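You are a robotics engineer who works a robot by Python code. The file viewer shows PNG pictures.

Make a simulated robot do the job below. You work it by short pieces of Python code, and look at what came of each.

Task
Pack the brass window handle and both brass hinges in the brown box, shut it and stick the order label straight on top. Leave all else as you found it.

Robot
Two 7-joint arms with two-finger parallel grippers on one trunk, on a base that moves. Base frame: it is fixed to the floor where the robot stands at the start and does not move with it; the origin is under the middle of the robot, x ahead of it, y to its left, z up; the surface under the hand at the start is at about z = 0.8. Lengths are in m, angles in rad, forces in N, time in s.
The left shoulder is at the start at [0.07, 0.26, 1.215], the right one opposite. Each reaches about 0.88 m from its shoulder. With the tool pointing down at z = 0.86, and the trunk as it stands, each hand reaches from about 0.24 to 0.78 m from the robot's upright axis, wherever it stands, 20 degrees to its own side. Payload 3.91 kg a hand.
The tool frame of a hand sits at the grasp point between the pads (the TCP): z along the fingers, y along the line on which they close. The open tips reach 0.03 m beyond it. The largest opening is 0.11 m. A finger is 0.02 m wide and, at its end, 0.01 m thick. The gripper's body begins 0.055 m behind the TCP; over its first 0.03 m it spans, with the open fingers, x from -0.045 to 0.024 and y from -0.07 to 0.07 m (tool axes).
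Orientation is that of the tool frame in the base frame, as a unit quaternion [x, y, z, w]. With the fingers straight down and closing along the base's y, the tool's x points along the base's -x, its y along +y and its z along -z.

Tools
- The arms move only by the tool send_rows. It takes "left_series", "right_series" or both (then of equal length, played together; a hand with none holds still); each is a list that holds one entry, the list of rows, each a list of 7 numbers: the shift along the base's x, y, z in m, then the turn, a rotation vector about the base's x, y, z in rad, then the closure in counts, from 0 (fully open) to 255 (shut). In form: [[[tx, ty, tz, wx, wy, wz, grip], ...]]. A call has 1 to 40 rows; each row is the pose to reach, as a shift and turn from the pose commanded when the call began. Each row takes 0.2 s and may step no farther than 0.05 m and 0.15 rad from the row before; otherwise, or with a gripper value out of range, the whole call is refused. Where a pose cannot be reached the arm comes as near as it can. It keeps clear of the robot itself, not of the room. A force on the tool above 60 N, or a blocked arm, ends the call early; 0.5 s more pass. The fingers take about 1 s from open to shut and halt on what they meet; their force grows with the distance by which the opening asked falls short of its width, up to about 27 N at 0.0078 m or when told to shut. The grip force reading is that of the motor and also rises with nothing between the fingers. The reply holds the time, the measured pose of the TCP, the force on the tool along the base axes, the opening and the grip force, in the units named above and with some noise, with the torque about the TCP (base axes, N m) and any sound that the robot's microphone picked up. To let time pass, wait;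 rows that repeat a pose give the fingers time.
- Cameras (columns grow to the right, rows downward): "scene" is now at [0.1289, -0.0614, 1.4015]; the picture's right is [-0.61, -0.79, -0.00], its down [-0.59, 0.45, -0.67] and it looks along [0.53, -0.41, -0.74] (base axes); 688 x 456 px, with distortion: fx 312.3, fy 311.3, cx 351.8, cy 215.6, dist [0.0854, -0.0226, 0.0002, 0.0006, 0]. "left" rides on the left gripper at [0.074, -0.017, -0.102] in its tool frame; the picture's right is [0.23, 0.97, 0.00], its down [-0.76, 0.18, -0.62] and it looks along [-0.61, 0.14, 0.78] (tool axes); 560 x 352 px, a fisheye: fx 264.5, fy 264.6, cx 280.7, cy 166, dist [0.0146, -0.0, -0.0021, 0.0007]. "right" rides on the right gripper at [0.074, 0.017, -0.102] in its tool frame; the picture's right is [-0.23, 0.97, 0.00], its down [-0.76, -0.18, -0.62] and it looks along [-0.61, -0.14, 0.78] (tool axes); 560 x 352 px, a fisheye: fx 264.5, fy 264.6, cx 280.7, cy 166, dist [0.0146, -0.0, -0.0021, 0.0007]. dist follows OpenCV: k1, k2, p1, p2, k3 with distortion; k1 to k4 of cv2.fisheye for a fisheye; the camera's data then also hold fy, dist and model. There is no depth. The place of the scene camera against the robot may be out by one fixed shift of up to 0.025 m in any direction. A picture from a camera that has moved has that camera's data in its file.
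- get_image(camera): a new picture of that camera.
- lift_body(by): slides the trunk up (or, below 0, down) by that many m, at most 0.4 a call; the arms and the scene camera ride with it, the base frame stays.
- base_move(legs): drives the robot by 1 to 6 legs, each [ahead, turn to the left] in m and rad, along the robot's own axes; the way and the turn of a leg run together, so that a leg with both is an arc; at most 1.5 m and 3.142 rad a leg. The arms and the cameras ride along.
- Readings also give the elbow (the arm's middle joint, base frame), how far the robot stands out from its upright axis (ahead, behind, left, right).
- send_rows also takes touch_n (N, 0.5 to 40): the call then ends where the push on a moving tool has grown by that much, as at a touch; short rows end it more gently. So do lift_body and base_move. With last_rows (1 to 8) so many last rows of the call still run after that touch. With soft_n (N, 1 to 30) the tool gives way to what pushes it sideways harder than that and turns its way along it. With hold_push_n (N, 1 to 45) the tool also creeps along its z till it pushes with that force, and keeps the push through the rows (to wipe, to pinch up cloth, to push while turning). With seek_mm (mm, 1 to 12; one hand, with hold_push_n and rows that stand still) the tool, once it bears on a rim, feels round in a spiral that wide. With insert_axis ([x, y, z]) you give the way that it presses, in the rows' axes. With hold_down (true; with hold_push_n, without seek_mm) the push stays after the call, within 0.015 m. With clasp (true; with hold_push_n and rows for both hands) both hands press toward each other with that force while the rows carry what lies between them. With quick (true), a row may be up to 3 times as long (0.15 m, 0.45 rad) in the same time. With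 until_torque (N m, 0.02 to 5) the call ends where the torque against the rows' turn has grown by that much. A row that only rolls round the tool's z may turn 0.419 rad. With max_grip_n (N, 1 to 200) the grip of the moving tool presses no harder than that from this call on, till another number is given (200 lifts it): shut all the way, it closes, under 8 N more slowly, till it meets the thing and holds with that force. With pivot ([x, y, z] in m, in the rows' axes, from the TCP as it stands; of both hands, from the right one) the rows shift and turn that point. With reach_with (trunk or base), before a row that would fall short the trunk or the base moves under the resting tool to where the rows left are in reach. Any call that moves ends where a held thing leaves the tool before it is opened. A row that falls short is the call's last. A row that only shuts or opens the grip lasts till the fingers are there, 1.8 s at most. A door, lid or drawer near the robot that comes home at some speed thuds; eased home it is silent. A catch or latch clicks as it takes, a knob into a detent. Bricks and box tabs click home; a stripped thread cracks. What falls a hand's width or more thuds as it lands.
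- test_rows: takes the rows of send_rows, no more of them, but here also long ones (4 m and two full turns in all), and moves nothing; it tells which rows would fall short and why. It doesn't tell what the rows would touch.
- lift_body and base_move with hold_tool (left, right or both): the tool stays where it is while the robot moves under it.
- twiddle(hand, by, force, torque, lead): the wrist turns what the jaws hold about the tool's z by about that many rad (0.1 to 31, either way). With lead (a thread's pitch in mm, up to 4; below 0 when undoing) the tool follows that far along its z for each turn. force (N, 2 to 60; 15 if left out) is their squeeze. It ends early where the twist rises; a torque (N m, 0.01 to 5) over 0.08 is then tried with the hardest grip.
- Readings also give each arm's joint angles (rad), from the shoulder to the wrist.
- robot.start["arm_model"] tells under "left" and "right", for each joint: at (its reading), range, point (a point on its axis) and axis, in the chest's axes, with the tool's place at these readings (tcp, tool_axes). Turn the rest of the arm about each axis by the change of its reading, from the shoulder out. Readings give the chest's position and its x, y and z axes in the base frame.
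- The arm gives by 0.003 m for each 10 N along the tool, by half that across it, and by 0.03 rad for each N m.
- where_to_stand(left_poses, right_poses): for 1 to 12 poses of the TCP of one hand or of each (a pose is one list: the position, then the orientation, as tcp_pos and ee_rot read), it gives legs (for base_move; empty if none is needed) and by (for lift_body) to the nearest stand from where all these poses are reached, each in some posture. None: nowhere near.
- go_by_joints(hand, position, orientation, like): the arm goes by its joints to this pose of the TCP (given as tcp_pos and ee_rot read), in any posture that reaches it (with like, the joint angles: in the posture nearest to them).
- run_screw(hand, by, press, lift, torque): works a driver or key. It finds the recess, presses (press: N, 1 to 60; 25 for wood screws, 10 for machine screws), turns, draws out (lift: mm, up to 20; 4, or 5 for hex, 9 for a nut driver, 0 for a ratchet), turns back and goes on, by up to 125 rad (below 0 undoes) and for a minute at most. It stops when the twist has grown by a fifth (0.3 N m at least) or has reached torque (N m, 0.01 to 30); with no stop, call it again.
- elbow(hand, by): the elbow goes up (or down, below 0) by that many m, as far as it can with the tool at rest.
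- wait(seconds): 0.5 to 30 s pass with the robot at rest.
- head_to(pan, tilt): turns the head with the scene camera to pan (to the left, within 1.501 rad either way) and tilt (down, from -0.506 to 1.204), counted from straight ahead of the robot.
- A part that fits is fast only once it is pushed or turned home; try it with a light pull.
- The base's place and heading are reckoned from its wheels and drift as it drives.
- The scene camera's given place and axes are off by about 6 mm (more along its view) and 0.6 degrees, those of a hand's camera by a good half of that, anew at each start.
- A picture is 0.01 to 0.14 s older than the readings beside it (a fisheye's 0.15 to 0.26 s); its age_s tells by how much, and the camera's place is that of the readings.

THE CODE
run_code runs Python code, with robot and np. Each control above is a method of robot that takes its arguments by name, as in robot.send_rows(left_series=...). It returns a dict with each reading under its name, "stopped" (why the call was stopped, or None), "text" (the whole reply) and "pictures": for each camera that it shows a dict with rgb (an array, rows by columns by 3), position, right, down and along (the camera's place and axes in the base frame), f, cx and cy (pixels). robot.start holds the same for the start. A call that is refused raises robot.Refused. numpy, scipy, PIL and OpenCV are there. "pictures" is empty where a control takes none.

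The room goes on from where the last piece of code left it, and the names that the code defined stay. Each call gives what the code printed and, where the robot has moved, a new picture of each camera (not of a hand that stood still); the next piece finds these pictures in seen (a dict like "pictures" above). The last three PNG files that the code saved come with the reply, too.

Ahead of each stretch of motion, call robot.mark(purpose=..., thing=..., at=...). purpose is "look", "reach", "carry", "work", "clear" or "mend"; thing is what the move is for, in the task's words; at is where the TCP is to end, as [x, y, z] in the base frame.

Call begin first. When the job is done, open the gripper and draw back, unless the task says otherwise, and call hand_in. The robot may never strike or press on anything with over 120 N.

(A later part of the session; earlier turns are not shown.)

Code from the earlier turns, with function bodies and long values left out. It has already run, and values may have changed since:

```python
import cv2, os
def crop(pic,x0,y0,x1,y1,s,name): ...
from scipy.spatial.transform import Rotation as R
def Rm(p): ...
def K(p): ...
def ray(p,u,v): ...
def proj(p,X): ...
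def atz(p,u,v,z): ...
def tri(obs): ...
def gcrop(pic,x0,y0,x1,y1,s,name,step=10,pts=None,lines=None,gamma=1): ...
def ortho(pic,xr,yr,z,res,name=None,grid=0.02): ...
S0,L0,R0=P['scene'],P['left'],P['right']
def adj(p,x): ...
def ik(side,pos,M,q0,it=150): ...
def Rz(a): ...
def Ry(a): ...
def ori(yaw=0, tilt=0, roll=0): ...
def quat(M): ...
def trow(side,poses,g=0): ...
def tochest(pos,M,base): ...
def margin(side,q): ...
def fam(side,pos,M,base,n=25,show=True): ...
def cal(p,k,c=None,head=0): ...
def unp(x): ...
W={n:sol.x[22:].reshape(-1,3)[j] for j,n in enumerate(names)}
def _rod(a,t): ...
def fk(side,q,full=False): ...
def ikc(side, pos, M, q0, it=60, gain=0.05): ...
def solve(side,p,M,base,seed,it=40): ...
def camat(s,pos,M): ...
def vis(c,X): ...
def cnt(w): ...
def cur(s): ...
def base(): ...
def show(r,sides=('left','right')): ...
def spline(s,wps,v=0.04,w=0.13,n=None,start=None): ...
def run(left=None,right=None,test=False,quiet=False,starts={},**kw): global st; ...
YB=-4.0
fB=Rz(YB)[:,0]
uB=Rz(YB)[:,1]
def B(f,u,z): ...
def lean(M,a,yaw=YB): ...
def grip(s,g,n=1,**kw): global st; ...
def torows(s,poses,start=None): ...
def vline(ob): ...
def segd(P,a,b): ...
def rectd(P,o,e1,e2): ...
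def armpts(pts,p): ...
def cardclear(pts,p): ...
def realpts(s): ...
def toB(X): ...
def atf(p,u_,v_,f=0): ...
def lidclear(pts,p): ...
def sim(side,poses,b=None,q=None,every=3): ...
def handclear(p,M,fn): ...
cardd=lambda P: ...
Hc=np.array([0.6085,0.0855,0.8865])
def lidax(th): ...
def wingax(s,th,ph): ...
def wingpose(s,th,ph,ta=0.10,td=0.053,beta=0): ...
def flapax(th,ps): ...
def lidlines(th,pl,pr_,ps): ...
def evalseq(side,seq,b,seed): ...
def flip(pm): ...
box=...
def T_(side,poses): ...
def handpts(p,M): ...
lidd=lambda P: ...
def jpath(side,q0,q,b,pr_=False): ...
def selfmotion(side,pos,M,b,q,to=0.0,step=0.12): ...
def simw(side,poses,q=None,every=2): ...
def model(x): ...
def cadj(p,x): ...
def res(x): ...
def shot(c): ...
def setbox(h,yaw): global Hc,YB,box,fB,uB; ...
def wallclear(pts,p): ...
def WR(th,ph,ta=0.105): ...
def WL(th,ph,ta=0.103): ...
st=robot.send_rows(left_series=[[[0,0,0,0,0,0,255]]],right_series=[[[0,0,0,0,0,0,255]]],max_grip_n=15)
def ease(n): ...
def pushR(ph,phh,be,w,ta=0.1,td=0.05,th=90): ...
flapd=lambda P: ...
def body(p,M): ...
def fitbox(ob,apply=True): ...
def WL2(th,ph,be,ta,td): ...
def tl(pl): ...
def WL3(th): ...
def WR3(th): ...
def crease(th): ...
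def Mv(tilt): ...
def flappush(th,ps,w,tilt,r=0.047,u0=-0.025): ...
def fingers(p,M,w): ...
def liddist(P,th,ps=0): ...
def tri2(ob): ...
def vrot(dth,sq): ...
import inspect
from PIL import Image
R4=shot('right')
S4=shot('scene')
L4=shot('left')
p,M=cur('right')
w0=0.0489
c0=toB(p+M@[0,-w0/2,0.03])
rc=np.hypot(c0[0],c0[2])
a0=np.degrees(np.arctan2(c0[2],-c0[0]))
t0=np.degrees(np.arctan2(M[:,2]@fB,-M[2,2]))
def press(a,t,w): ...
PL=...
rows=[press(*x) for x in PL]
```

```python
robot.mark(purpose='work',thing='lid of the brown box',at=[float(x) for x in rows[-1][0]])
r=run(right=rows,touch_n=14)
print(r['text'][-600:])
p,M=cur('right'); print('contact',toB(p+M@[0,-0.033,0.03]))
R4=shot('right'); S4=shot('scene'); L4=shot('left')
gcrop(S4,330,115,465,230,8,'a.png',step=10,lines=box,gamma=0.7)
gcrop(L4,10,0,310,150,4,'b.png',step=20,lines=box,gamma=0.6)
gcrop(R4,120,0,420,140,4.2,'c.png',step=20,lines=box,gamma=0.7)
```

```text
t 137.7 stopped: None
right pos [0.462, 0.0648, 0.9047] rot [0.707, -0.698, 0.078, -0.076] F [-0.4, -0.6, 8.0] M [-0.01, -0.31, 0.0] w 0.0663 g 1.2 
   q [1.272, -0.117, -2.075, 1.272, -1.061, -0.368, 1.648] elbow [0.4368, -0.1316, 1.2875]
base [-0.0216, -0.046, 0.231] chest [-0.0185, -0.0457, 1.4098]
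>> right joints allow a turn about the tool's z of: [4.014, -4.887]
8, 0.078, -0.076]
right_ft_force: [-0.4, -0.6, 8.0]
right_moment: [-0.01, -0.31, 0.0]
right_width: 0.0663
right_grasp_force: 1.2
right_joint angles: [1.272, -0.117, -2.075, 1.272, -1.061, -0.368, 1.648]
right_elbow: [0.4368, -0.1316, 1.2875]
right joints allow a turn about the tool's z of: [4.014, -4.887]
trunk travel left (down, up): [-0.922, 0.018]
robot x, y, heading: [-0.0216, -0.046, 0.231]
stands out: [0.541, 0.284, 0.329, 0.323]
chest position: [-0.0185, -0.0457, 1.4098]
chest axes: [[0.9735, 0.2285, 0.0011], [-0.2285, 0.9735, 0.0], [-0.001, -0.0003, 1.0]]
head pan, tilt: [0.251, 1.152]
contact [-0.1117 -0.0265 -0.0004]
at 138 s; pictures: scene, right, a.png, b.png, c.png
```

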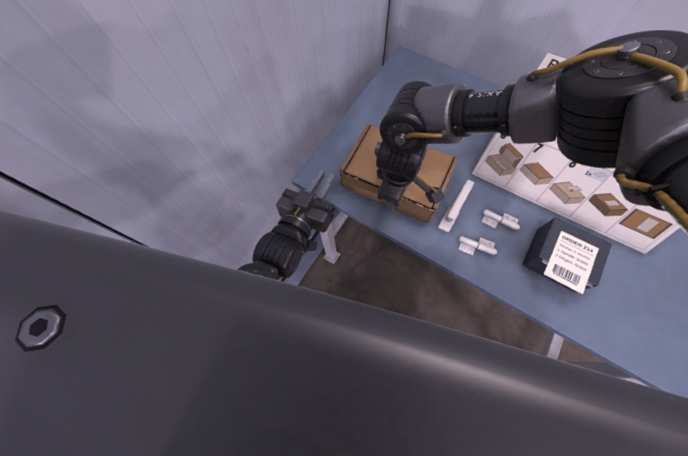

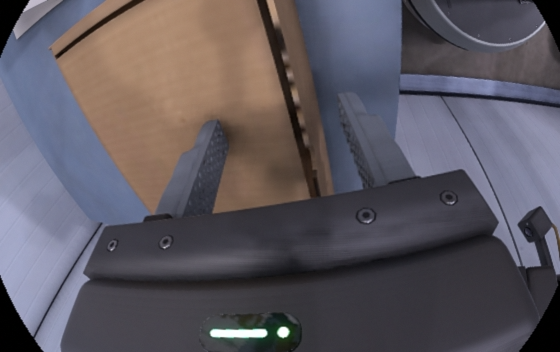

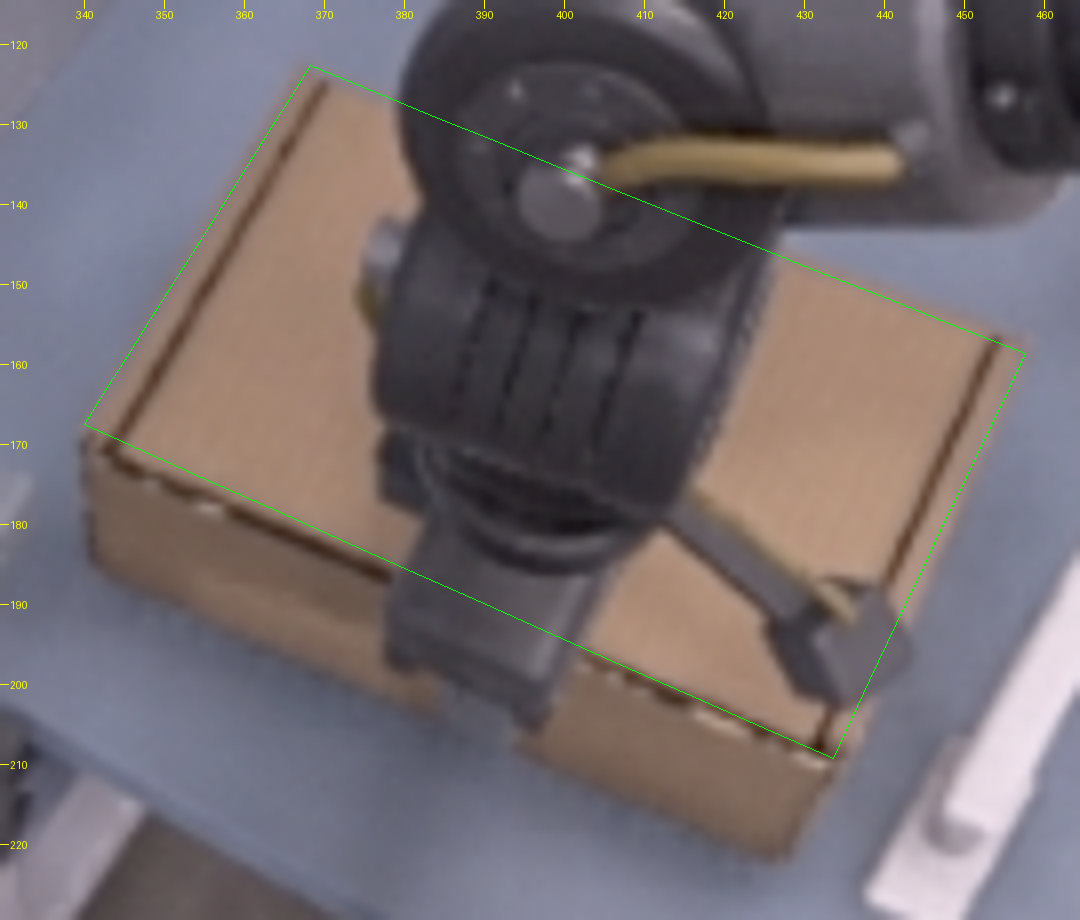

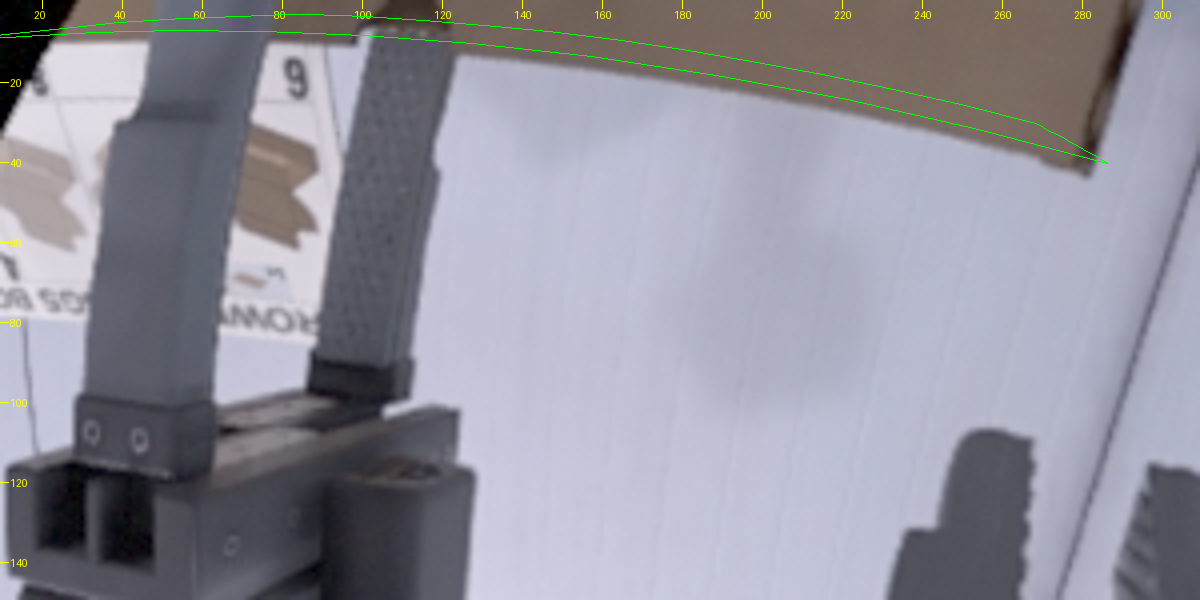

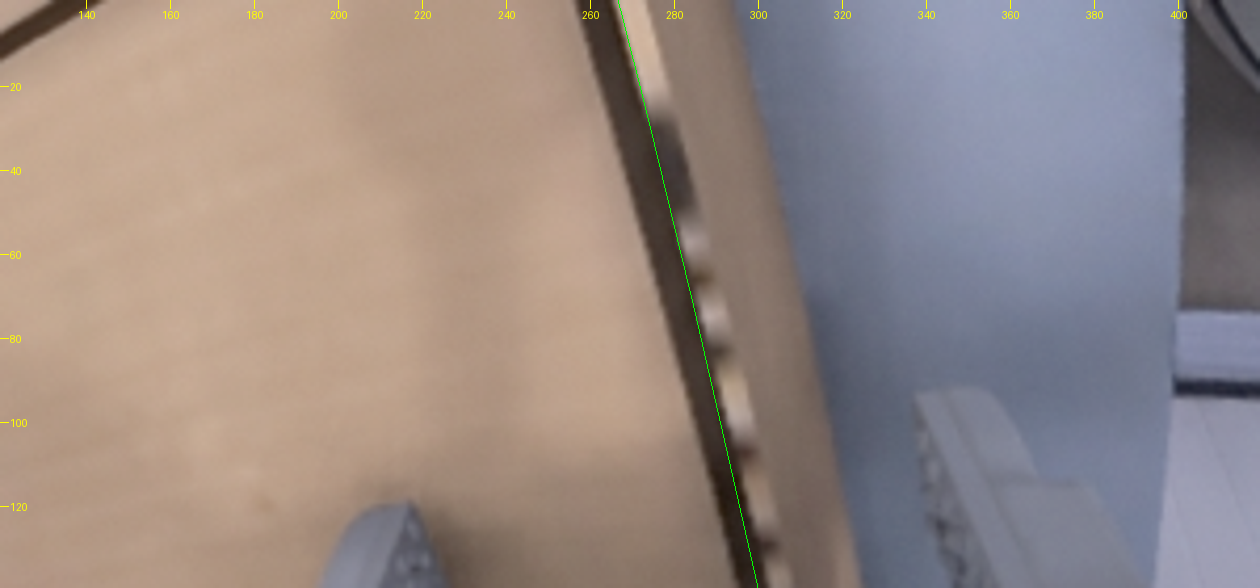

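```python
print({k:np.round(v,4) for k,v in W.items()})
lab0=[W[k] for k in ('lab_fl','lab_fr','lab_nr','lab_nl','lab_fl')]
gcrop(S4,515,210,620,305,9,'a.png',step=10,lines=[lab0],gamma=0.9)
P0=robot.start['pictures']
Image.fromarray(P0['scene']['rgb']).resize((1376,912),Image.LANCZOS).save('b.png')
Image.fromarray(P0['right']['rgb']).resize((1120,704),Image.LANCZOS).save('c.png')
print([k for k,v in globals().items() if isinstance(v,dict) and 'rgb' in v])
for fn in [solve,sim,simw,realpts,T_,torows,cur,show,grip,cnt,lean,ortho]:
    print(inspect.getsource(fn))
```

```text
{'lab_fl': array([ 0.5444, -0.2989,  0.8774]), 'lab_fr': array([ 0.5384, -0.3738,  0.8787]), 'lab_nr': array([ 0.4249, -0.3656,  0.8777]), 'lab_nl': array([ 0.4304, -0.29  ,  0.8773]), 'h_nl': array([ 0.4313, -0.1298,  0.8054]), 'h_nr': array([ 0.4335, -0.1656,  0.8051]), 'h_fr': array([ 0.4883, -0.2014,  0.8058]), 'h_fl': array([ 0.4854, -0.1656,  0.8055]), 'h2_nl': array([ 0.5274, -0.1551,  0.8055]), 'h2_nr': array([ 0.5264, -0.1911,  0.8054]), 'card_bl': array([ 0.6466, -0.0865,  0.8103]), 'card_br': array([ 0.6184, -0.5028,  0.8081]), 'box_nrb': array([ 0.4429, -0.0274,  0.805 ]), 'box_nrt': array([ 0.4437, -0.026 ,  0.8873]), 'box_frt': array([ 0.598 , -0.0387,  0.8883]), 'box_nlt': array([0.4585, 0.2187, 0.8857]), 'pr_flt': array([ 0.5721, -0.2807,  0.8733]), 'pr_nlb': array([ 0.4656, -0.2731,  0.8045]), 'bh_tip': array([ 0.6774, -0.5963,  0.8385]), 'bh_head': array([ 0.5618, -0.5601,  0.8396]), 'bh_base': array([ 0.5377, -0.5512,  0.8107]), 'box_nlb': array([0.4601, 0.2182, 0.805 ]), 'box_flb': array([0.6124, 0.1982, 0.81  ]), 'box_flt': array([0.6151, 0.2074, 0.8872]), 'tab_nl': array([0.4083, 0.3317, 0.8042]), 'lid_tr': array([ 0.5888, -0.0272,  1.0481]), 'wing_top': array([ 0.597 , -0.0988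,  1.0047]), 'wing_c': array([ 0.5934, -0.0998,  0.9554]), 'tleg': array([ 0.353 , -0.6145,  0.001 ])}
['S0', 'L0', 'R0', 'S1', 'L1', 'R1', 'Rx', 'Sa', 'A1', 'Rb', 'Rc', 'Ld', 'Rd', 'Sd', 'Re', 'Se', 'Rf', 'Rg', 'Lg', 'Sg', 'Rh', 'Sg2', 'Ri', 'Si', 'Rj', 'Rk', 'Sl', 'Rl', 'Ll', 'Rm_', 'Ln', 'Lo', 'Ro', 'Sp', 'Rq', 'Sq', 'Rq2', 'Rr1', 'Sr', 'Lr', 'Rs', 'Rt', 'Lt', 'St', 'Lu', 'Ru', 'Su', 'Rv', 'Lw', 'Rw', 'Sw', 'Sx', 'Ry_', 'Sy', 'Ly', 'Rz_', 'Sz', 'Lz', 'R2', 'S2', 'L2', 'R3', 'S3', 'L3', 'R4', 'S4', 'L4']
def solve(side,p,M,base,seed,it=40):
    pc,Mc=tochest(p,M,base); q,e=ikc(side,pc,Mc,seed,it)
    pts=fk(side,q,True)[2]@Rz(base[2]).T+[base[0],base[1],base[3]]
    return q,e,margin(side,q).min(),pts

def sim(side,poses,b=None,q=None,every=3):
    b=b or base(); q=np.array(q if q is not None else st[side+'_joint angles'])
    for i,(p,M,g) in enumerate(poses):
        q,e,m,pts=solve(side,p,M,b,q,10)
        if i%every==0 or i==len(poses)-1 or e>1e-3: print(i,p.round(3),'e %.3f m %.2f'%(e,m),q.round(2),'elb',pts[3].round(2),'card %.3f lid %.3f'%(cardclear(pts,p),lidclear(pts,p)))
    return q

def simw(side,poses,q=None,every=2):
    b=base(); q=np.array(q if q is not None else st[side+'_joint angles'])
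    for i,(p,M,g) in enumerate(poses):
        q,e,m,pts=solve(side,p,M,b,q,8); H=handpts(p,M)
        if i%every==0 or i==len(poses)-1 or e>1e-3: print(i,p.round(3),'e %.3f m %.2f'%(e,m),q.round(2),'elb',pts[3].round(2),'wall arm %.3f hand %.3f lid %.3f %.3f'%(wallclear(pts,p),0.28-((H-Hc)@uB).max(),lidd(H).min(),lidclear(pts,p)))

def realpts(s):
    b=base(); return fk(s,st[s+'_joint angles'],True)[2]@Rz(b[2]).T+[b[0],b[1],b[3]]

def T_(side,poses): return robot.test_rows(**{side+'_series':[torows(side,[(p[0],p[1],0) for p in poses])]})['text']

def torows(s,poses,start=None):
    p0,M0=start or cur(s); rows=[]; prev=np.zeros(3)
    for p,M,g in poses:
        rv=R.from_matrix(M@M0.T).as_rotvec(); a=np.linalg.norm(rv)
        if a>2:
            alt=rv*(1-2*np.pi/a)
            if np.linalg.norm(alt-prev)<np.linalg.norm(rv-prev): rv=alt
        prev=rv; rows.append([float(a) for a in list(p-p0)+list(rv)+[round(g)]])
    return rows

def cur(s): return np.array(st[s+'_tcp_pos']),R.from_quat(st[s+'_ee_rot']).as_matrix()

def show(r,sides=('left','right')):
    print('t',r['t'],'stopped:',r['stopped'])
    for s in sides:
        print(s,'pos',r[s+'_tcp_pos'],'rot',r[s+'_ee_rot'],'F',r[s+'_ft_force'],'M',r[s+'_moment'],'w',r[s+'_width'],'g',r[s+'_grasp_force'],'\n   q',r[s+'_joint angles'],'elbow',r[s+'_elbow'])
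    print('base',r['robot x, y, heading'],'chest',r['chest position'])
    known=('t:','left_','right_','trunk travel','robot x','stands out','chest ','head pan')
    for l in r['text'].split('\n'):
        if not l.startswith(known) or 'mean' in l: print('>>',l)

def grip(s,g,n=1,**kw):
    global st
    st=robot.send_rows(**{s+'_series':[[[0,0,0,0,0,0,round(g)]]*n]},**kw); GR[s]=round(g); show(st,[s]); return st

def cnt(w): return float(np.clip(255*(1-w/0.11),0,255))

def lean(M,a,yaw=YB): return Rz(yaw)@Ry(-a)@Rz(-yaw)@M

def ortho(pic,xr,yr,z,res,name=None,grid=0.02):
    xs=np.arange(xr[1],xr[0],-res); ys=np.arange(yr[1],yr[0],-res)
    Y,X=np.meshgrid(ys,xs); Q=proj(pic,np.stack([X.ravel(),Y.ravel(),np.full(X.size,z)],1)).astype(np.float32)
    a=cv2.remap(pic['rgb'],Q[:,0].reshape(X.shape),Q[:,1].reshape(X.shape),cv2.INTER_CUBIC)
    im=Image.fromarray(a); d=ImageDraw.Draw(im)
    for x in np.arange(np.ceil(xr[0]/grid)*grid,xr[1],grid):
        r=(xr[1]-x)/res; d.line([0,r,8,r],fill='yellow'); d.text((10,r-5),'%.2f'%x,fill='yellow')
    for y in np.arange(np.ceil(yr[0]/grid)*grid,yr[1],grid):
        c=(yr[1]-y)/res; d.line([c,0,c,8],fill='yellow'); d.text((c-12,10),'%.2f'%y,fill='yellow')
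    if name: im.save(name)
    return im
at 138 s; pictures: a.png, b.png, c.png
```

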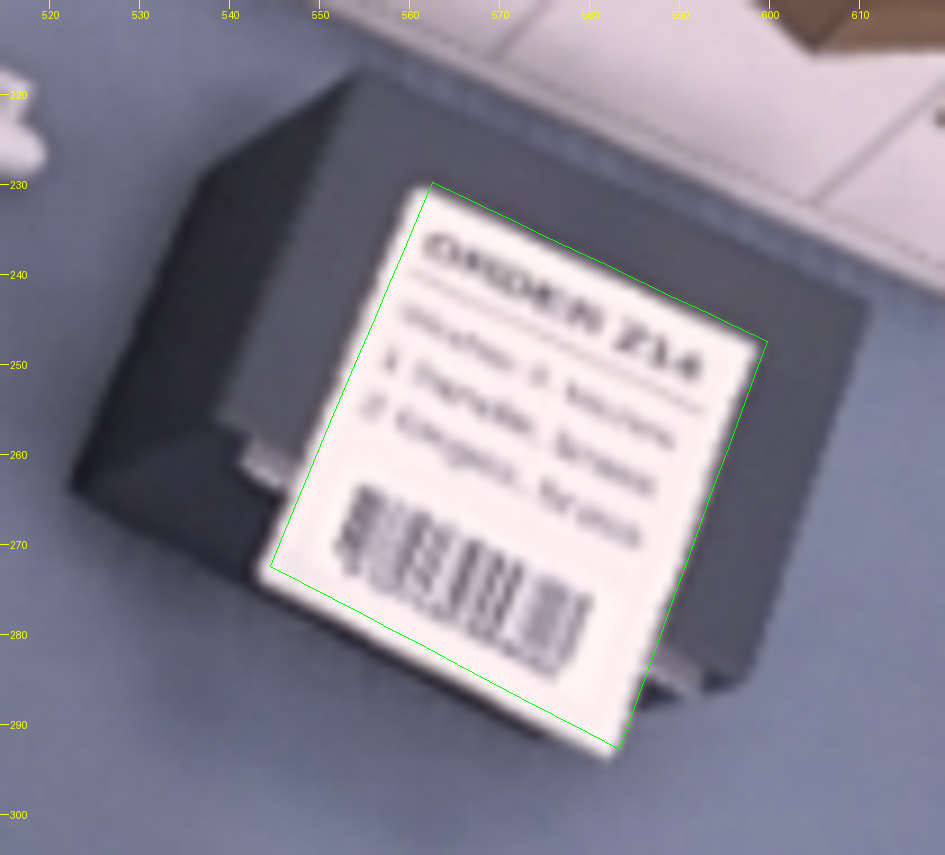

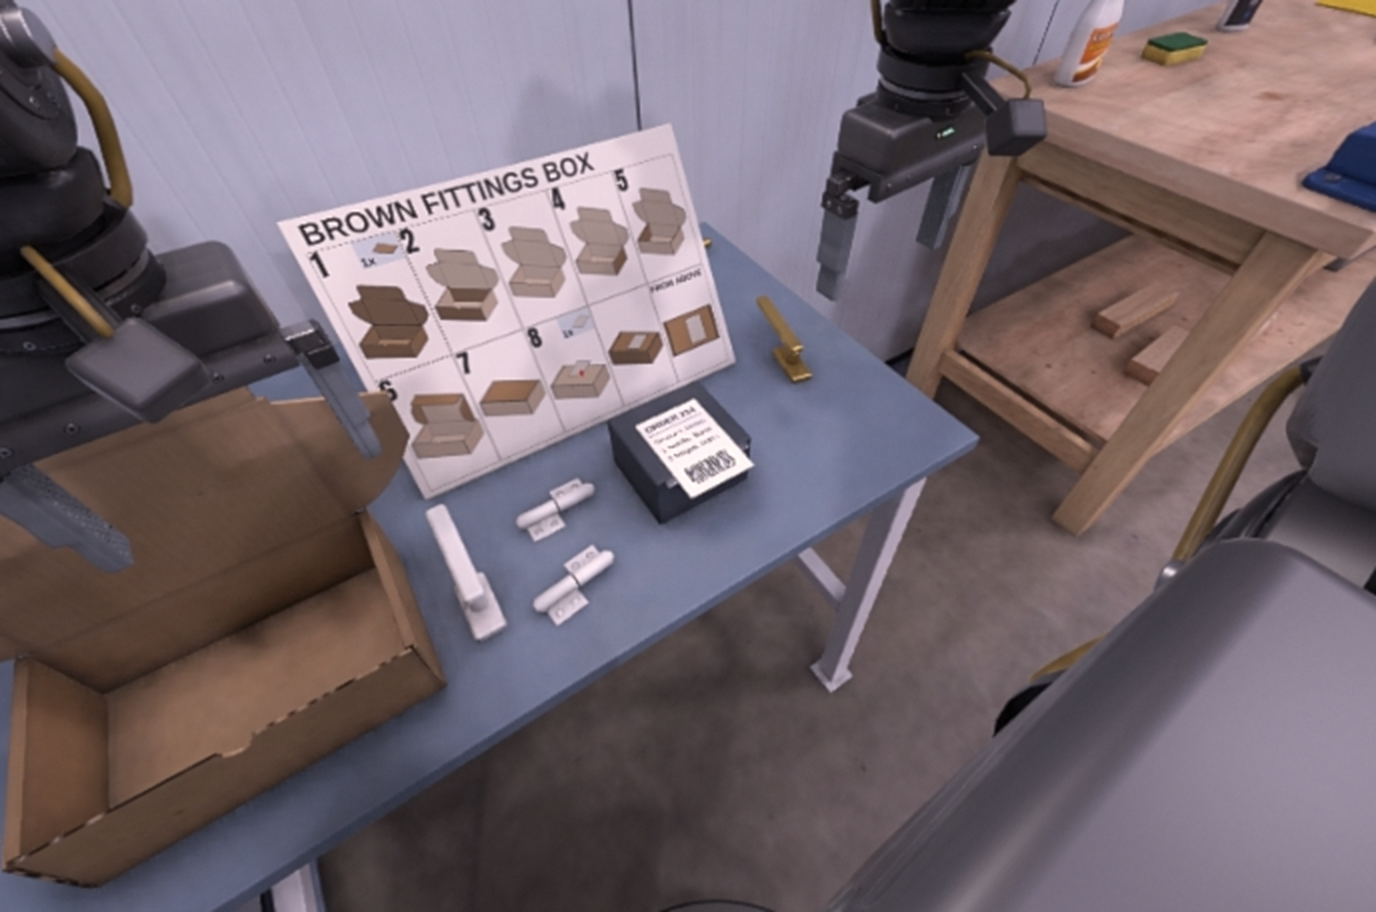

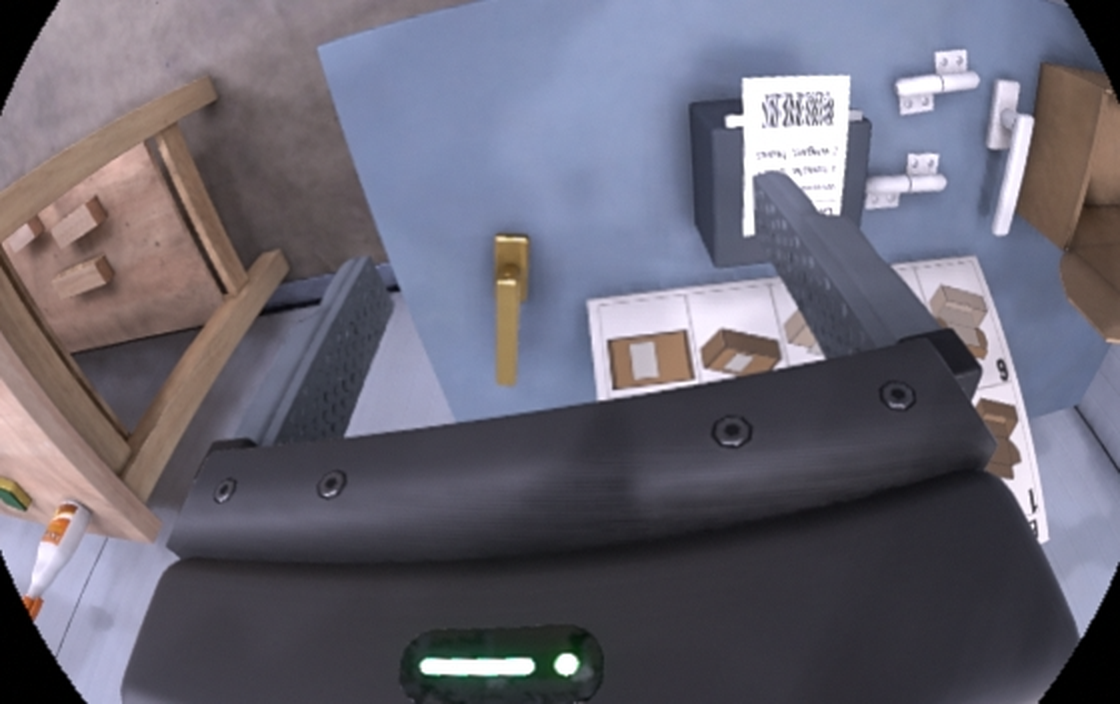

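```python
gcrop(S4,585,180,688,260,10,'a.png',step=10)
gcrop(R0,295,145,400,205,10,'b.png',step=10)
gcrop(S0,270,130,370,205,10,'c.png',step=10)
```

```text
at 138 s; pictures: a.png, b.png, c.png
```

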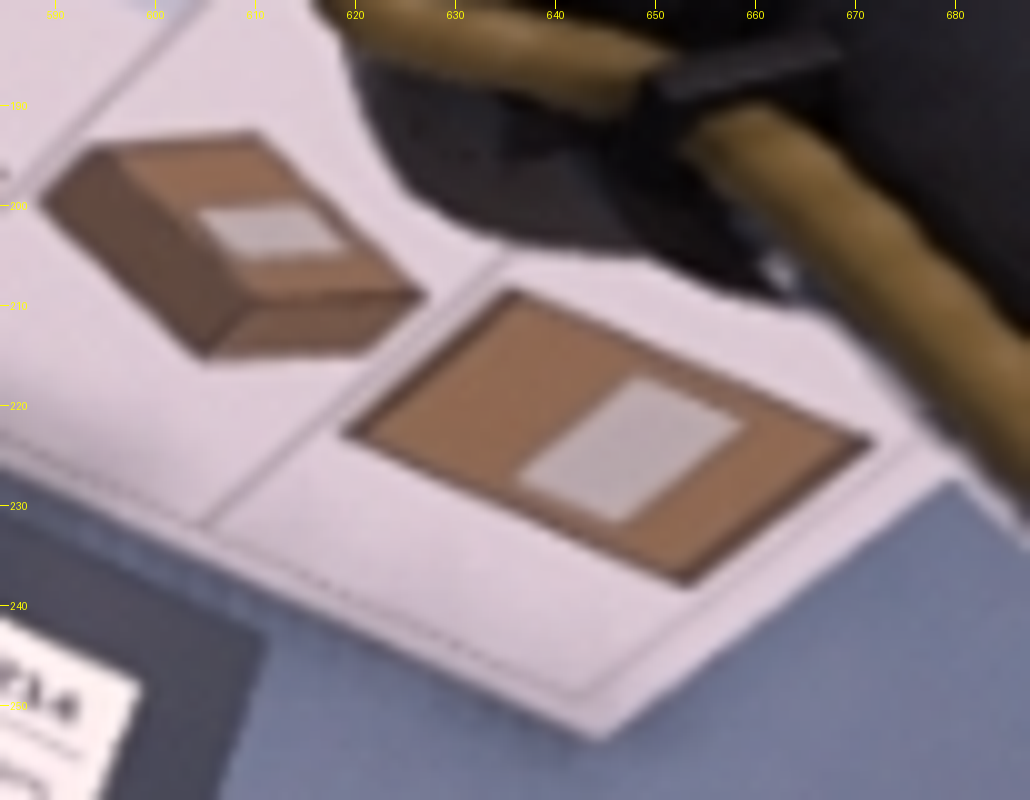

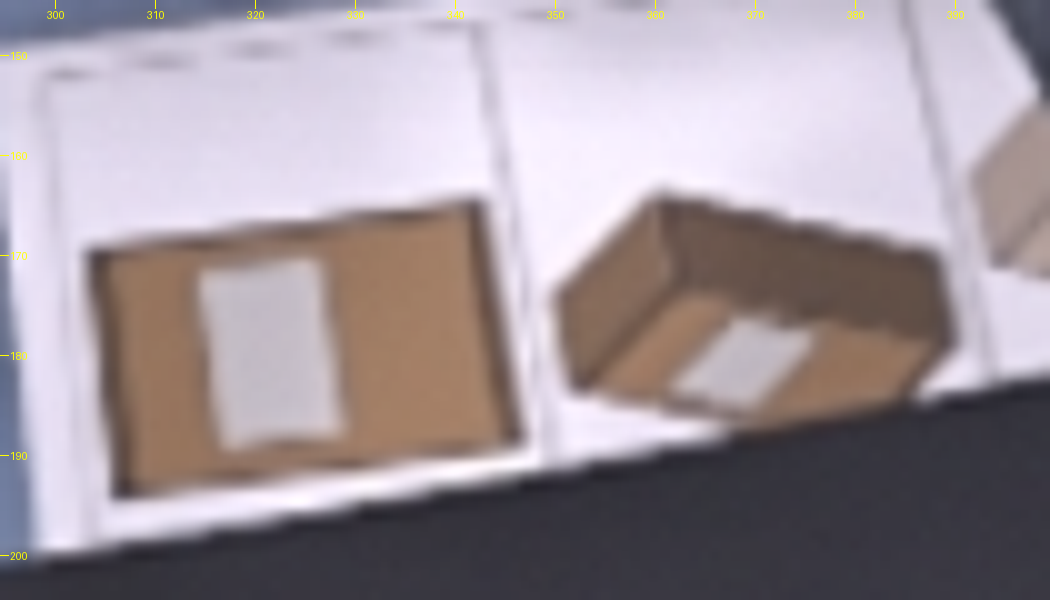

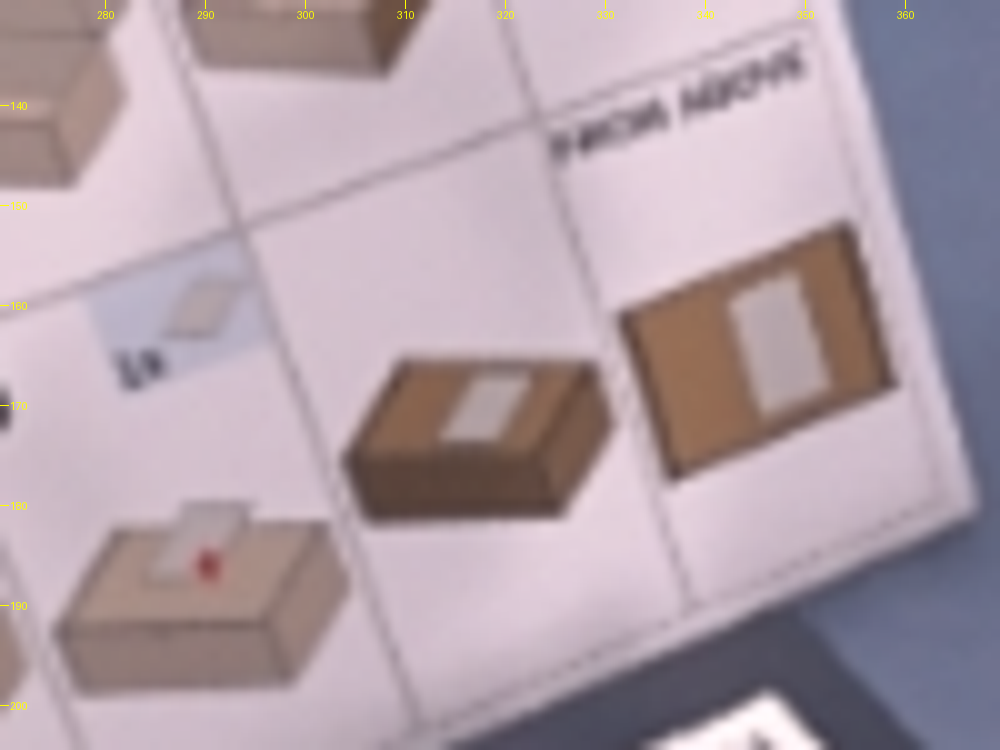

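```python
def rect(pic,bx,lb):
    def nrm(q):
        out=[]
        for u_,v_ in q:
            d=ray(pic,u_,v_); out.append([d@pic['right']/(d@pic['along']),d@pic['down']/(d@pic['along'])])
        return np.float32(out)
    H=cv2.getPerspectiveTransform(nrm(bx),np.float32([[0,0.124],[0,-0.124],[-0.157,-0.124],[-0.157,0.124]]))
    return cv2.perspectiveTransform(nrm(lb)[None],H)[0]
cv=lambda q,o:[(o[0]+x/10-0.5,o[1]+y/10-0.5) for x,y in q]
print(rect(S4,cv([(510,287),(877,441),(688,590),(338,433)],(585,180)),cv([(636,373),(744,425),(620,524),(515,478)],(585,180))).round(3))
print(rect(R0,cv([(526,443),(112,497),(85,247),(485,198)],(295,145)),cv([(346,436),(221,452),(198,271),(321,256)],(295,145))).round(3))
LP=[(561.2,230.2),(599.0,247.9),(582.3,294.1),(543.0,273.6)]
LB=np.array([atz(S4,*q,0.877) for q in LP]); print(LB.round(4))
print(np.linalg.norm(np.diff(np.r_[LB,LB[:1]],axis=0),axis=1))
ax=(LB[0]+LB[1]-LB[2]-LB[3]); print('yaw long',np.degrees(np.arctan2(ax[1],ax[0])))
ay=(LB[0]+LB[3]-LB[1]-LB[2]); print('yaw short',np.degrees(np.arctan2(-ay[0],ay[1])))
YL=-3.7; near=(LB[2]+LB[3])/2; near[2]=0.876
def Mh(yaw,pitch): # fingers toward yaw, pitched down, camera on the right, y down
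    return Rz(yaw)@Ry(pitch)@np.array([[0,0,1.],[-1,0,0],[0,-1,0]])
q0=np.array(st['right_joint angles'])
for rel in (15,20,25,30,35,40):
    Mg=Mh(YL+rel,4); pg=near+Rz(YL)@[0.018,0,0]-Mg[:,2]*0.03
    Mp=Rz(YB)@Ry(8)@Rz(-YL)@Mg; pp=B(-0.1165,-0.02,0.90)-Mp[:,2]*0.03
    print(rel,pg.round(3),pp.round(3),'|',T_('right',[(pg,Mg)]),'|',T_('right',[(pg,Mg),(pp+[0,0,0.03],Mp),(pp,Mp),(pp-0.05*Mp[:,2],Mp)]))
```

```text
[[-0.023  0.018]
 [-0.027 -0.058]
 [-0.132 -0.058]
 [-0.133  0.015]]
[[-0.019  0.017]
 [-0.019 -0.057]
 [-0.133 -0.058]
 [-0.133  0.018]]
[[ 0.5423 -0.2967  0.877 ]
 [ 0.5377 -0.3736  0.877 ]
 [ 0.4214 -0.3647  0.877 ]
 [ 0.4265 -0.288   0.877 ]]
[0.077  0.1166 0.0769 0.1161]
yaw long -4.320333073994651
yaw short -3.6215303937477525
15 [ 0.413 -0.333  0.878] [0.468 0.064 0.906] | right hand would fall short: row 1 (row 1: joint 3, 6 at its end (1 is at the shoulder); short by 0.088 m and 0.279 rad; another posture of the arm reaches the last pose; with reach_with the robot looks for a place from which the rows are in reach) | right hand would fall short: row 1, 2 (row 1: joint 3, 6 at its end (1 is at the shoulder); short by 0.088 m and 0.279 rad; another posture of the arm reaches the last pose; with reach_with the robot looks for a place from which the rows are in reach)
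20 [ 0.413 -0.336  0.878] [0.468 0.061 0.906] | right hand would fall short: row 1 (row 1: joint 3, 6 at its end (1 is at the shoulder); short by 0.099 m and 0.332 rad; another posture of the arm reaches the last pose; with reach_with the robot looks for a place from which the rows are in reach) | right hand would fall short: row 1, 2, 3 (row 1: joint 3, 6 at its end (1 is at the shoulder); short by 0.099 m and 0.332 rad; another posture of the arm reaches the last pose; with reach_with the robot looks for a place from which the rows are in reach)
25 [ 0.414 -0.338  0.878] [0.469 0.059 0.906] | right hand would fall short: row 1 (row 1: joint 3 at its end (1 is at the shoulder); short by 0.221 m and 0.716 rad; another posture of the arm reaches the last pose; with reach_with the robot looks for a place from which the rows are in reach) | right hand would fall short: row 1, 2, 3 (row 1: joint 3 at its end (1 is at the shoulder); short by 0.221 m and 0.716 rad; another posture of the arm reaches the last pose; with reach_with the robot looks for a place from which the rows are in reach)
30 [ 0.415 -0.341  0.878] [0.471 0.056 0.906] | every row is in reach | every row is in reach
35 [ 0.416 -0.343  0.878] [0.472 0.054 0.905] | every row is in reach | every row is in reach
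40 [ 0.418 -0.345  0.878] [0.474 0.052 0.905] | every row is in reach | every row is in reach
at 138 s; pictures: scene
```

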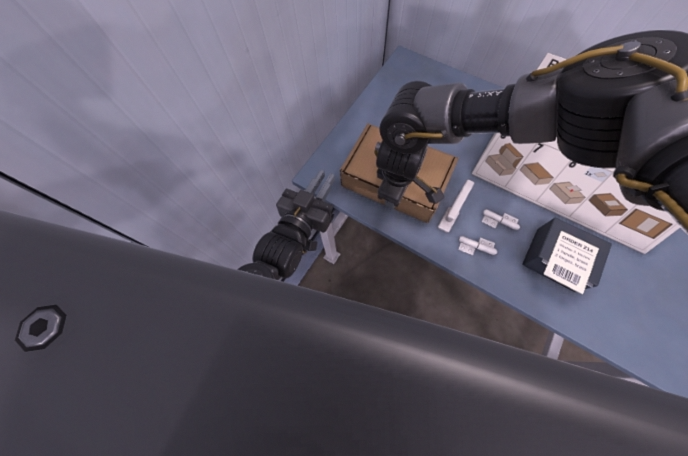

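```python
print(realpts('right').round(3)); print(realpts('left').round(3))
AM=robot.start['arm_model']
for s in ('right','left'):
    m=AM[s]; print(s, m if not isinstance(m,dict) else {k:(v if k in ('tcp',) else None) for k,v in m.items()})
```

```text
[[ 0.092 -0.212  1.41 ]
 [ 0.109 -0.283  1.41 ]
 [ 0.211 -0.245  1.377]
 [ 0.435 -0.133  1.286]
 [ 0.431  0.068  1.166]
 [ 0.419  0.065  1.089]
 [ 0.431  0.065  1.035]]
[[ 0.006  0.153  1.41 ]
 [-0.01   0.224  1.41 ]
 [-0.049  0.221  1.303]
 [-0.11   0.211  1.044]
 [ 0.112  0.194  0.972]
 [ 0.188  0.2    0.958]
 [ 0.242  0.205  0.95 ]]
right {'at': None, 'range': None, 'point': None, 'axis': None, 'slides': None, 'tcp': [0.415, -0.4776, -0.1138], 'tool_axes': None}
left {'at': None, 'range': None, 'point': None, 'axis': None, 'slides': None, 'tcp': [0.4569, -0.0085, -0.0993], 'tool_axes': None}
at 138 s; pictures: none, as the robot has not moved
```

```python
print(np.round(AM['right']['range'],2)); print(np.round(AM['left']['range'],2))
def scan(side,p,M,b,n=40,seed=0):
    rng=np.random.default_rng(seed); lo,hi=np.array(AM[side]['range']).T; out=[]
    for k in range(n):
        q,e,m,pts=solve(side,p,M,b,rng.uniform(lo,hi),50)
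        if e<1e-3 and all(np.abs(q-o[1]).max()>0.3 for o in out): out.append((m,q,pts[3]))
    for m,q,el in sorted(out,key=lambda o:-o[0])[:4]: print('   m %.2f'%m,q.round(2),'elb',el.round(2))
for dz in (0,-0.15):
  b=list(base()); b[3]+=dz
  for rel in (20,30,40):
    Mg=Mh(YL+rel,4); pg=near+Rz(YL)@[0.018,0,0]-Mg[:,2]*0.03
    Mp=Rz(YB)@Ry(8)@Rz(-YL)@Mg; pp=B(-0.1165,-0.02,0.90)-Mp[:,2]*0.03
    print(dz,rel,'pick'); scan('right',pg,Mg,b,20); print(dz,rel,'place'); scan('right',pp,Mp,b,20)
```

```text
[[-1.15  2.97]
 [-0.4   2.57]
 [-2.57  2.57]
 [ 0.03  2.51]
 [-1.47  1.47]
 [-2.01  2.01]
 [-3.    3.  ]]
[[-1.15  2.97]
 [-0.4   2.57]
 [-2.57  2.57]
 [ 0.03  2.51]
 [-1.47  1.47]
 [-2.01  2.01]
 [-3.    3.  ]]
0 20 pick
   m 0.67 [-0.48  0.47 -0.32  1.5   0.48  0.45 -1.05] elb [ 0.02 -0.47  1.09]
   m 0.64 [-0.52  0.31 -0.02  1.52  0.11  0.49 -1.25] elb [-0.01 -0.43  1.08]
   m 0.37 [-0.24  0.69 -0.99  1.4   1.09  0.25 -0.73] elb [ 0.1  -0.51  1.11]
   m 0.32 [-0.34 -0.08  0.76  1.45 -0.87  0.35 -1.77] elb [ 0.   -0.3   1.05]
0 20 place
   m 0.26 [-0.06 -0.14 -0.67  1.34  0.55  0.04 -1.55] elb [ 0.09 -0.21  1.04]
   m 0.07 [-0.17 -0.33 -0.29  1.37  0.17  0.12 -1.84] elb [ 0.05 -0.16  1.05]
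0 30 pick
   m 0.71 [-0.45  0.59 -0.4   1.45  0.44  0.55 -0.98] elb [ 0.05 -0.5   1.11]
   m 0.65 [-0.5   0.44 -0.06  1.47  0.02  0.58 -1.21] elb [ 0.01 -0.47  1.09]
   m 0.48 [-0.36  0.08  0.65  1.37 -0.92  0.42 -1.73] elb [ 0.01 -0.36  1.05]
   m 0.37 [-0.16  0.78 -1.14  1.33  1.09  0.34 -0.61] elb [ 0.13 -0.53  1.12]
0 30 place
   m 0.45 [ 0.37  0.19 -1.57  1.29  1.01 -0.33 -0.91] elb [ 0.25 -0.29  1.06]
   m 0.37 [-0.05 -0.03 -0.65  1.4   0.34  0.01 -1.49] elb [ 0.11 -0.25  1.03]
   m 0.22 [-0.14 -0.18 -0.35  1.42  0.05  0.04 -1.71] elb [ 0.07 -0.21  1.04]
   m 0.00 [-0.17 -0.4   0.03  1.41 -0.3   0.01 -1.99] elb [ 0.05 -0.15  1.06]
0 40 pick
   m 0.76 [-0.39  0.69 -0.47  1.38  0.38  0.67 -0.92] elb [ 0.08 -0.53  1.12]
   m 0.70 [-0.45  0.56 -0.12  1.39 -0.06  0.69 -1.18] elb [ 0.04 -0.5   1.11]
   m 0.52 [-0.35  0.26  0.5   1.29 -0.94  0.53 -1.7 ] elb [ 0.04 -0.41  1.06]
   m 0.39 [-0.08  0.84 -1.24  1.25  1.08  0.47 -0.51] elb [ 0.16 -0.54  1.13]
0 40 place
   m 0.51 [ 0.51  0.28 -1.77  1.32  0.96 -0.3  -0.72] elb [ 0.3  -0.32  1.08]
   m 0.46 [-0.03  0.05 -0.6   1.42  0.1   0.02 -1.43] elb [ 0.12 -0.28  1.03]
   m 0.24 [-0.12 -0.16 -0.19  1.42 -0.27  0.   -1.72] elb [ 0.08 -0.22  1.04]
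-0.15 20 pick
   m 0.44 [-0.6   0.82 -0.5   2.08  0.79  0.05 -1.07] elb [ 0.04 -0.57  1.02]
   m 0.42 [-0.71  0.55 -0.09  2.09  0.34  0.08 -1.15] elb [-0.03 -0.52  0.99]
   m 0.32 [-0.34  1.   -0.99  2.06  1.14 -0.   -1.02] elb [ 0.12 -0.59  1.04]
   m 0.31 [-0.51 -0.09  0.7   2.08 -0.71  0.05 -1.34] elb [-0.05 -0.31  0.92]
-0.15 20 place
   m 0.34 [ 0.01 -0.06 -0.89  1.84  0.83 -0.41 -1.79] elb [ 0.12 -0.23  0.88]
   m 0.15 [ 1.27  0.01 -2.21  1.86 -0.63 -1.85  1.26] elb [ 0.45 -0.18  1.13]
   m 0.00 [-0.25 -0.4  -0.41  1.87  0.29 -0.3  -2.04] elb [ 0.02 -0.14  0.92]
-0.15 30 pick
   m 0.49 [-0.62  0.94 -0.48  2.02  0.69  0.17 -0.95] elb [ 0.07 -0.6   1.05]
   m 0.46 [-0.5   0.06  0.71  2.02 -0.84  0.15 -1.27] elb [-0.04 -0.36  0.92]
   m 0.42 [-0.73  0.69 -0.07  2.04  0.27  0.2  -1.04] elb [-0.   -0.55  1.02]
   m 0.28 [-0.13  1.14 -1.29  1.99  1.18  0.08 -0.85] elb [ 0.17 -0.61  1.08]
-0.15 30 place
   m 0.44 [-0.01  0.04 -0.78  1.91  0.52 -0.47 -1.64] elb [ 0.12 -0.27  0.88]
   m 0.23 [-0.16 -0.17 -0.49  1.92  0.21 -0.43 -1.78] elb [ 0.06 -0.21  0.89]
   m 0.20 [ 1.33 -0.04 -2.31  1.87 -1.03 -1.81  1.73] elb [ 0.45 -0.16  1.15]
-0.15 40 pick
   m 0.58 [-0.51  0.22  0.67  1.94 -0.89  0.26 -1.23] elb [-0.02 -0.42  0.93]
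   m 0.53 [-0.62  1.04 -0.45  1.95  0.6   0.31 -0.85] elb [ 0.09 -0.62  1.08]
   m 0.43 [-0.72  0.81 -0.06  1.97  0.19  0.34 -0.95] elb [ 0.03 -0.58  1.04]
   m 0.28 [ 0.12  1.23 -1.59  1.91  1.18  0.2  -0.71] elb [ 0.21 -0.62  1.11]
-0.15 40 place
   m 0.53 [ 0.57  0.41 -1.61  1.9   0.94 -0.61 -1.08] elb [ 0.33 -0.36  0.96]
   m 0.36 [-0.1  -0.04 -0.44  1.93 -0.04 -0.46 -1.55] elb [ 0.09 -0.26  0.88]
   m 0.04 [ 1.41 -0.16 -2.53  1.86 -1.28 -1.82  2.21] elb [ 0.44 -0.12  1.18]
at 138 s; pictures: none, as the robot has not moved
```

```python
b=base()
def fkw(side,q,b):
    p,Mq,pts,axs=fk(side,q,True); Rb_=Rz(b[2]); o=np.array([b[0],b[1],b[3]])
    return Rb_@p+o,Rb_@Mq,pts@Rb_.T+o
REL=30
Mg=Mh(YL+REL,4); tipg=near+Rz(YL)@[0.018,0,0]; pg=tipg-Mg[:,2]*0.03
p,M=cur('right'); pUp=p+[-0.005,-0.01,0.05]
qa,e,m,_=solve('right',pUp,M,b,st['right_joint angles'],10); print(qa.round(2),e,m)
for pre_,Mpre in ((pg-0.06*Mg[:,2]+[0,0,0.05],Mh(YL+REL,10)),(pg-0.06*Mg[:,2]+[0,0,0.03],Mh(YL+REL,4))):
  for seed in ([-0.45,0.59,-0.4,1.45,0.44,0.55,-0.98],[-0.3,0.7,-0.8,1.4,0.8,0.4,-0.8]):
    qb,e,m,_=solve('right',pre_,Mpre,b,seed,10); print('end',qb.round(2),e,m)
    for t in np.linspace(0,1,11):
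        pp,MM,pts=fkw('right',qa+(qb-qa)*t,b); H=handpts(pp,MM); lo=H[H[:,2].argmin()]
        print('  %.1f'%t,pp.round(3),'z',MM[:,2].round(2),'low',lo.round(3),'elb',pts[3].round(2),'card %.3f'%cardclear(pts,pp))
```

```text
[ 1.37 -0.07 -2.02  1.46 -1.16 -0.36  1.77] 1.4031678765844503e-07 0.30440932132976806
end [-0.71  0.75 -0.35  1.77  0.51  0.37 -0.97] 3.306936256920672e-08 0.4393670446853548
  0.0 [0.457 0.055 0.955] z [ 0.22 -0.   -0.98] low [0.434 0.064 0.919] elb [ 0.45 -0.15  1.32] card 0.289
  0.1 [0.359 0.097 0.919] z [-0.11  0.23 -0.97] low [0.386 0.099 0.885] elb [ 0.44 -0.18  1.25] card 0.332
  0.2 [0.292 0.135 0.918] z [-0.33  0.47 -0.82] low [0.311 0.148 0.881] elb [ 0.41 -0.22  1.19] card 0.323
  0.3 [0.265 0.158 0.932] z [-0.38  0.7  -0.6 ] low [0.334 0.05  0.896] elb [ 0.37 -0.26  1.13] card 0.328
  0.4 [0.273 0.156 0.942] z [-0.28  0.87 -0.4 ] low [0.33  0.054 0.879] elb [ 0.32 -0.3   1.09] card 0.322
  0.5 [0.303 0.125 0.939] z [-0.07  0.96 -0.26] low [0.349 0.025 0.864] elb [ 0.26 -0.35  1.07] card 0.326
  0.6 [0.338 0.06  0.923] z [ 0.19  0.96 -0.19] low [ 0.296 -0.032  0.837] elb [ 0.2  -0.4   1.06] card 0.311
  0.7 [ 0.364 -0.032  0.903] z [ 0.44  0.88 -0.19] low [ 0.322 -0.122  0.814] elb [ 0.14 -0.44  1.07] card 0.295
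  0.8 [ 0.375 -0.144  0.891] z [ 0.65  0.74 -0.2 ] low [ 0.337 -0.242  0.81 ] elb [ 0.08 -0.49  1.09] card 0.294
  0.9 [ 0.372 -0.26   0.9  ] z [ 0.79  0.58 -0.2 ] low [ 0.311 -0.294  0.839] elb [ 0.04 -0.53  1.13] card 0.307
  1.0 [ 0.361 -0.367  0.932] z [ 0.88  0.44 -0.17] low [ 0.313 -0.418  0.873] elb [ 0.01 -0.56  1.18] card 0.329
end [-0.53  0.93 -0.79  1.74  0.89  0.29 -0.83] 1.4514362398014596e-08 0.5776587640053643
  0.0 [0.457 0.055 0.955] z [ 0.22 -0.   -0.98] low [0.434 0.064 0.919] elb [ 0.45 -0.15  1.32] card 0.289
  0.1 [0.375 0.086 0.912] z [-0.08  0.22 -0.97] low [0.403 0.086 0.879] elb [ 0.44 -0.19  1.26] card 0.315
  0.2 [0.317 0.114 0.899] z [-0.26  0.46 -0.85] low [0.339 0.125 0.862] elb [ 0.42 -0.23  1.2 ] card 0.319
  0.3 [0.292 0.129 0.9  ] z [-0.3   0.68 -0.67] low [0.311 0.148 0.866] elb [ 0.38 -0.28  1.15] card 0.311
  0.4 [0.295 0.121 0.901] z [-0.21  0.84 -0.5 ] low [0.347 0.01  0.852] elb [ 0.34 -0.32  1.11] card 0.311
  0.5 [0.316 0.086 0.896] z [-0.01  0.93 -0.38] low [ 0.278 -0.025  0.835] elb [ 0.28 -0.37  1.09] card 0.312
  0.6 [0.341 0.023 0.884] z [ 0.23  0.92 -0.31] low [ 0.297 -0.078  0.81 ] elb [ 0.23 -0.42  1.08] card 0.298
  0.7 [ 0.361 -0.064  0.874] z [ 0.46  0.84 -0.28] low [ 0.318 -0.162  0.796] elb [ 0.18 -0.47  1.09] card 0.292
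  0.8 [ 0.37  -0.167  0.875] z [ 0.65  0.71 -0.27] low [ 0.331 -0.271  0.802] elb [ 0.13 -0.52  1.11] card 0.295
  0.9 [ 0.369 -0.272  0.893] z [ 0.79  0.56 -0.24] low [ 0.308 -0.308  0.835] elb [ 0.1  -0.55  1.15] card 0.308
  1.0 [ 0.361 -0.367  0.932] z [ 0.88  0.44 -0.17] low [ 0.313 -0.418  0.873] elb [ 0.07 -0.59  1.19] card 0.329
end [-0.64  0.66 -0.35  1.61  0.52  0.56 -0.96] 2.5415990440366283e-08 0.5076443978387001
  0.0 [0.457 0.055 0.955] z [ 0.22 -0.   -0.98] low [0.434 0.064 0.919] elb [ 0.45 -0.15  1.32] card 0.289
  0.1 [0.361 0.101 0.92 ] z [-0.12  0.23 -0.97] low [0.388 0.102 0.886] elb [ 0.44 -0.18  1.25] card 0.333
  0.2 [0.296 0.143 0.921] z [-0.34  0.48 -0.81] low [0.315 0.157 0.884] elb [ 0.41 -0.21  1.19] card 0.324
  0.3 [0.271 0.17  0.937] z [-0.4   0.71 -0.58] low [0.34  0.064 0.898] elb [ 0.37 -0.25  1.14] card 0.324
  0.4 [0.282 0.173 0.949] z [-0.3   0.88 -0.36] low [0.339 0.074 0.881] elb [ 0.32 -0.29  1.1 ] card 0.314
  0.5 [0.316 0.144 0.946] z [-0.09  0.98 -0.2 ] low [0.362 0.049 0.864] elb [ 0.27 -0.33  1.07] card 0.311
  0.6 [0.354 0.08  0.927] z [ 0.19  0.98 -0.11] low [ 0.313 -0.004  0.834] elb [ 0.21 -0.37  1.05] card 0.298
  0.7 [ 0.382 -0.013  0.903] z [ 0.45  0.89 -0.09] low [ 0.343 -0.094  0.805] elb [ 0.15 -0.42  1.06] card 0.277
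  0.8 [ 0.391 -0.128  0.885] z [ 0.66  0.74 -0.1 ] low [ 0.358 -0.218  0.793] elb [ 0.09 -0.46  1.08] card 0.277
  0.9 [ 0.382 -0.251  0.886] z [ 0.81  0.58 -0.1 ] low [ 0.353 -0.359  0.815] elb [ 0.04 -0.5   1.11] card 0.292
  1.0 [ 0.361 -0.367  0.912] z [ 0.89  0.44 -0.07] low [ 0.319 -0.415  0.846] elb [ 0.   -0.54  1.15] card 0.320
end [-0.5   0.81 -0.76  1.56  0.91  0.46 -0.78] 6.722794062958478e-09 0.5523565606290032
  0.0 [0.457 0.055 0.955] z [ 0.22 -0.   -0.98] low [0.434 0.064 0.919] elb [ 0.45 -0.15  1.32] card 0.289
  0.1 [0.375 0.093 0.914] z [-0.08  0.23 -0.97] low [0.403 0.093 0.88 ] elb [ 0.44 -0.18  1.26] card 0.318
  0.2 [0.32  0.127 0.903] z [-0.28  0.47 -0.84] low [0.341 0.137 0.866] elb [ 0.42 -0.22  1.2 ] card 0.321
  0.3 [0.298 0.147 0.905] z [-0.32  0.7  -0.64] low [0.317 0.167 0.872] elb [ 0.38 -0.26  1.15] card 0.308
  0.4 [0.306 0.143 0.907] z [-0.21  0.86 -0.46] low [0.356 0.034 0.852] elb [ 0.34 -0.31  1.11] card 0.303
  0.5 [0.331 0.11  0.901] z [-0.01  0.95 -0.31] low [0.371 0.004 0.832] elb [ 0.29 -0.35  1.08] card 0.298
  0.6 [0.361 0.046 0.886] z [ 0.24  0.94 -0.23] low [ 0.315 -0.047  0.804] elb [ 0.24 -0.4   1.07] card 0.282
  0.7 [ 0.382 -0.044  0.87 ] z [ 0.48  0.85 -0.19] low [ 0.338 -0.133  0.782] elb [ 0.18 -0.44  1.07] card 0.272
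  0.8 [ 0.388 -0.152  0.865] z [ 0.68  0.72 -0.17] low [ 0.35  -0.248  0.781] elb [ 0.13 -0.49  1.09] card 0.276
  0.9 [ 0.38  -0.264  0.878] z [ 0.81  0.56 -0.13] low [ 0.323 -0.295  0.812] elb [ 0.09 -0.53  1.12] card 0.293
  1.0 [ 0.361 -0.367  0.912] z [ 0.89  0.44 -0.07] low [ 0.319 -0.415  0.846] elb [ 0.06 -0.56  1.16] card 0.320
at 138 s; pictures: none, as the robot has not moved
```

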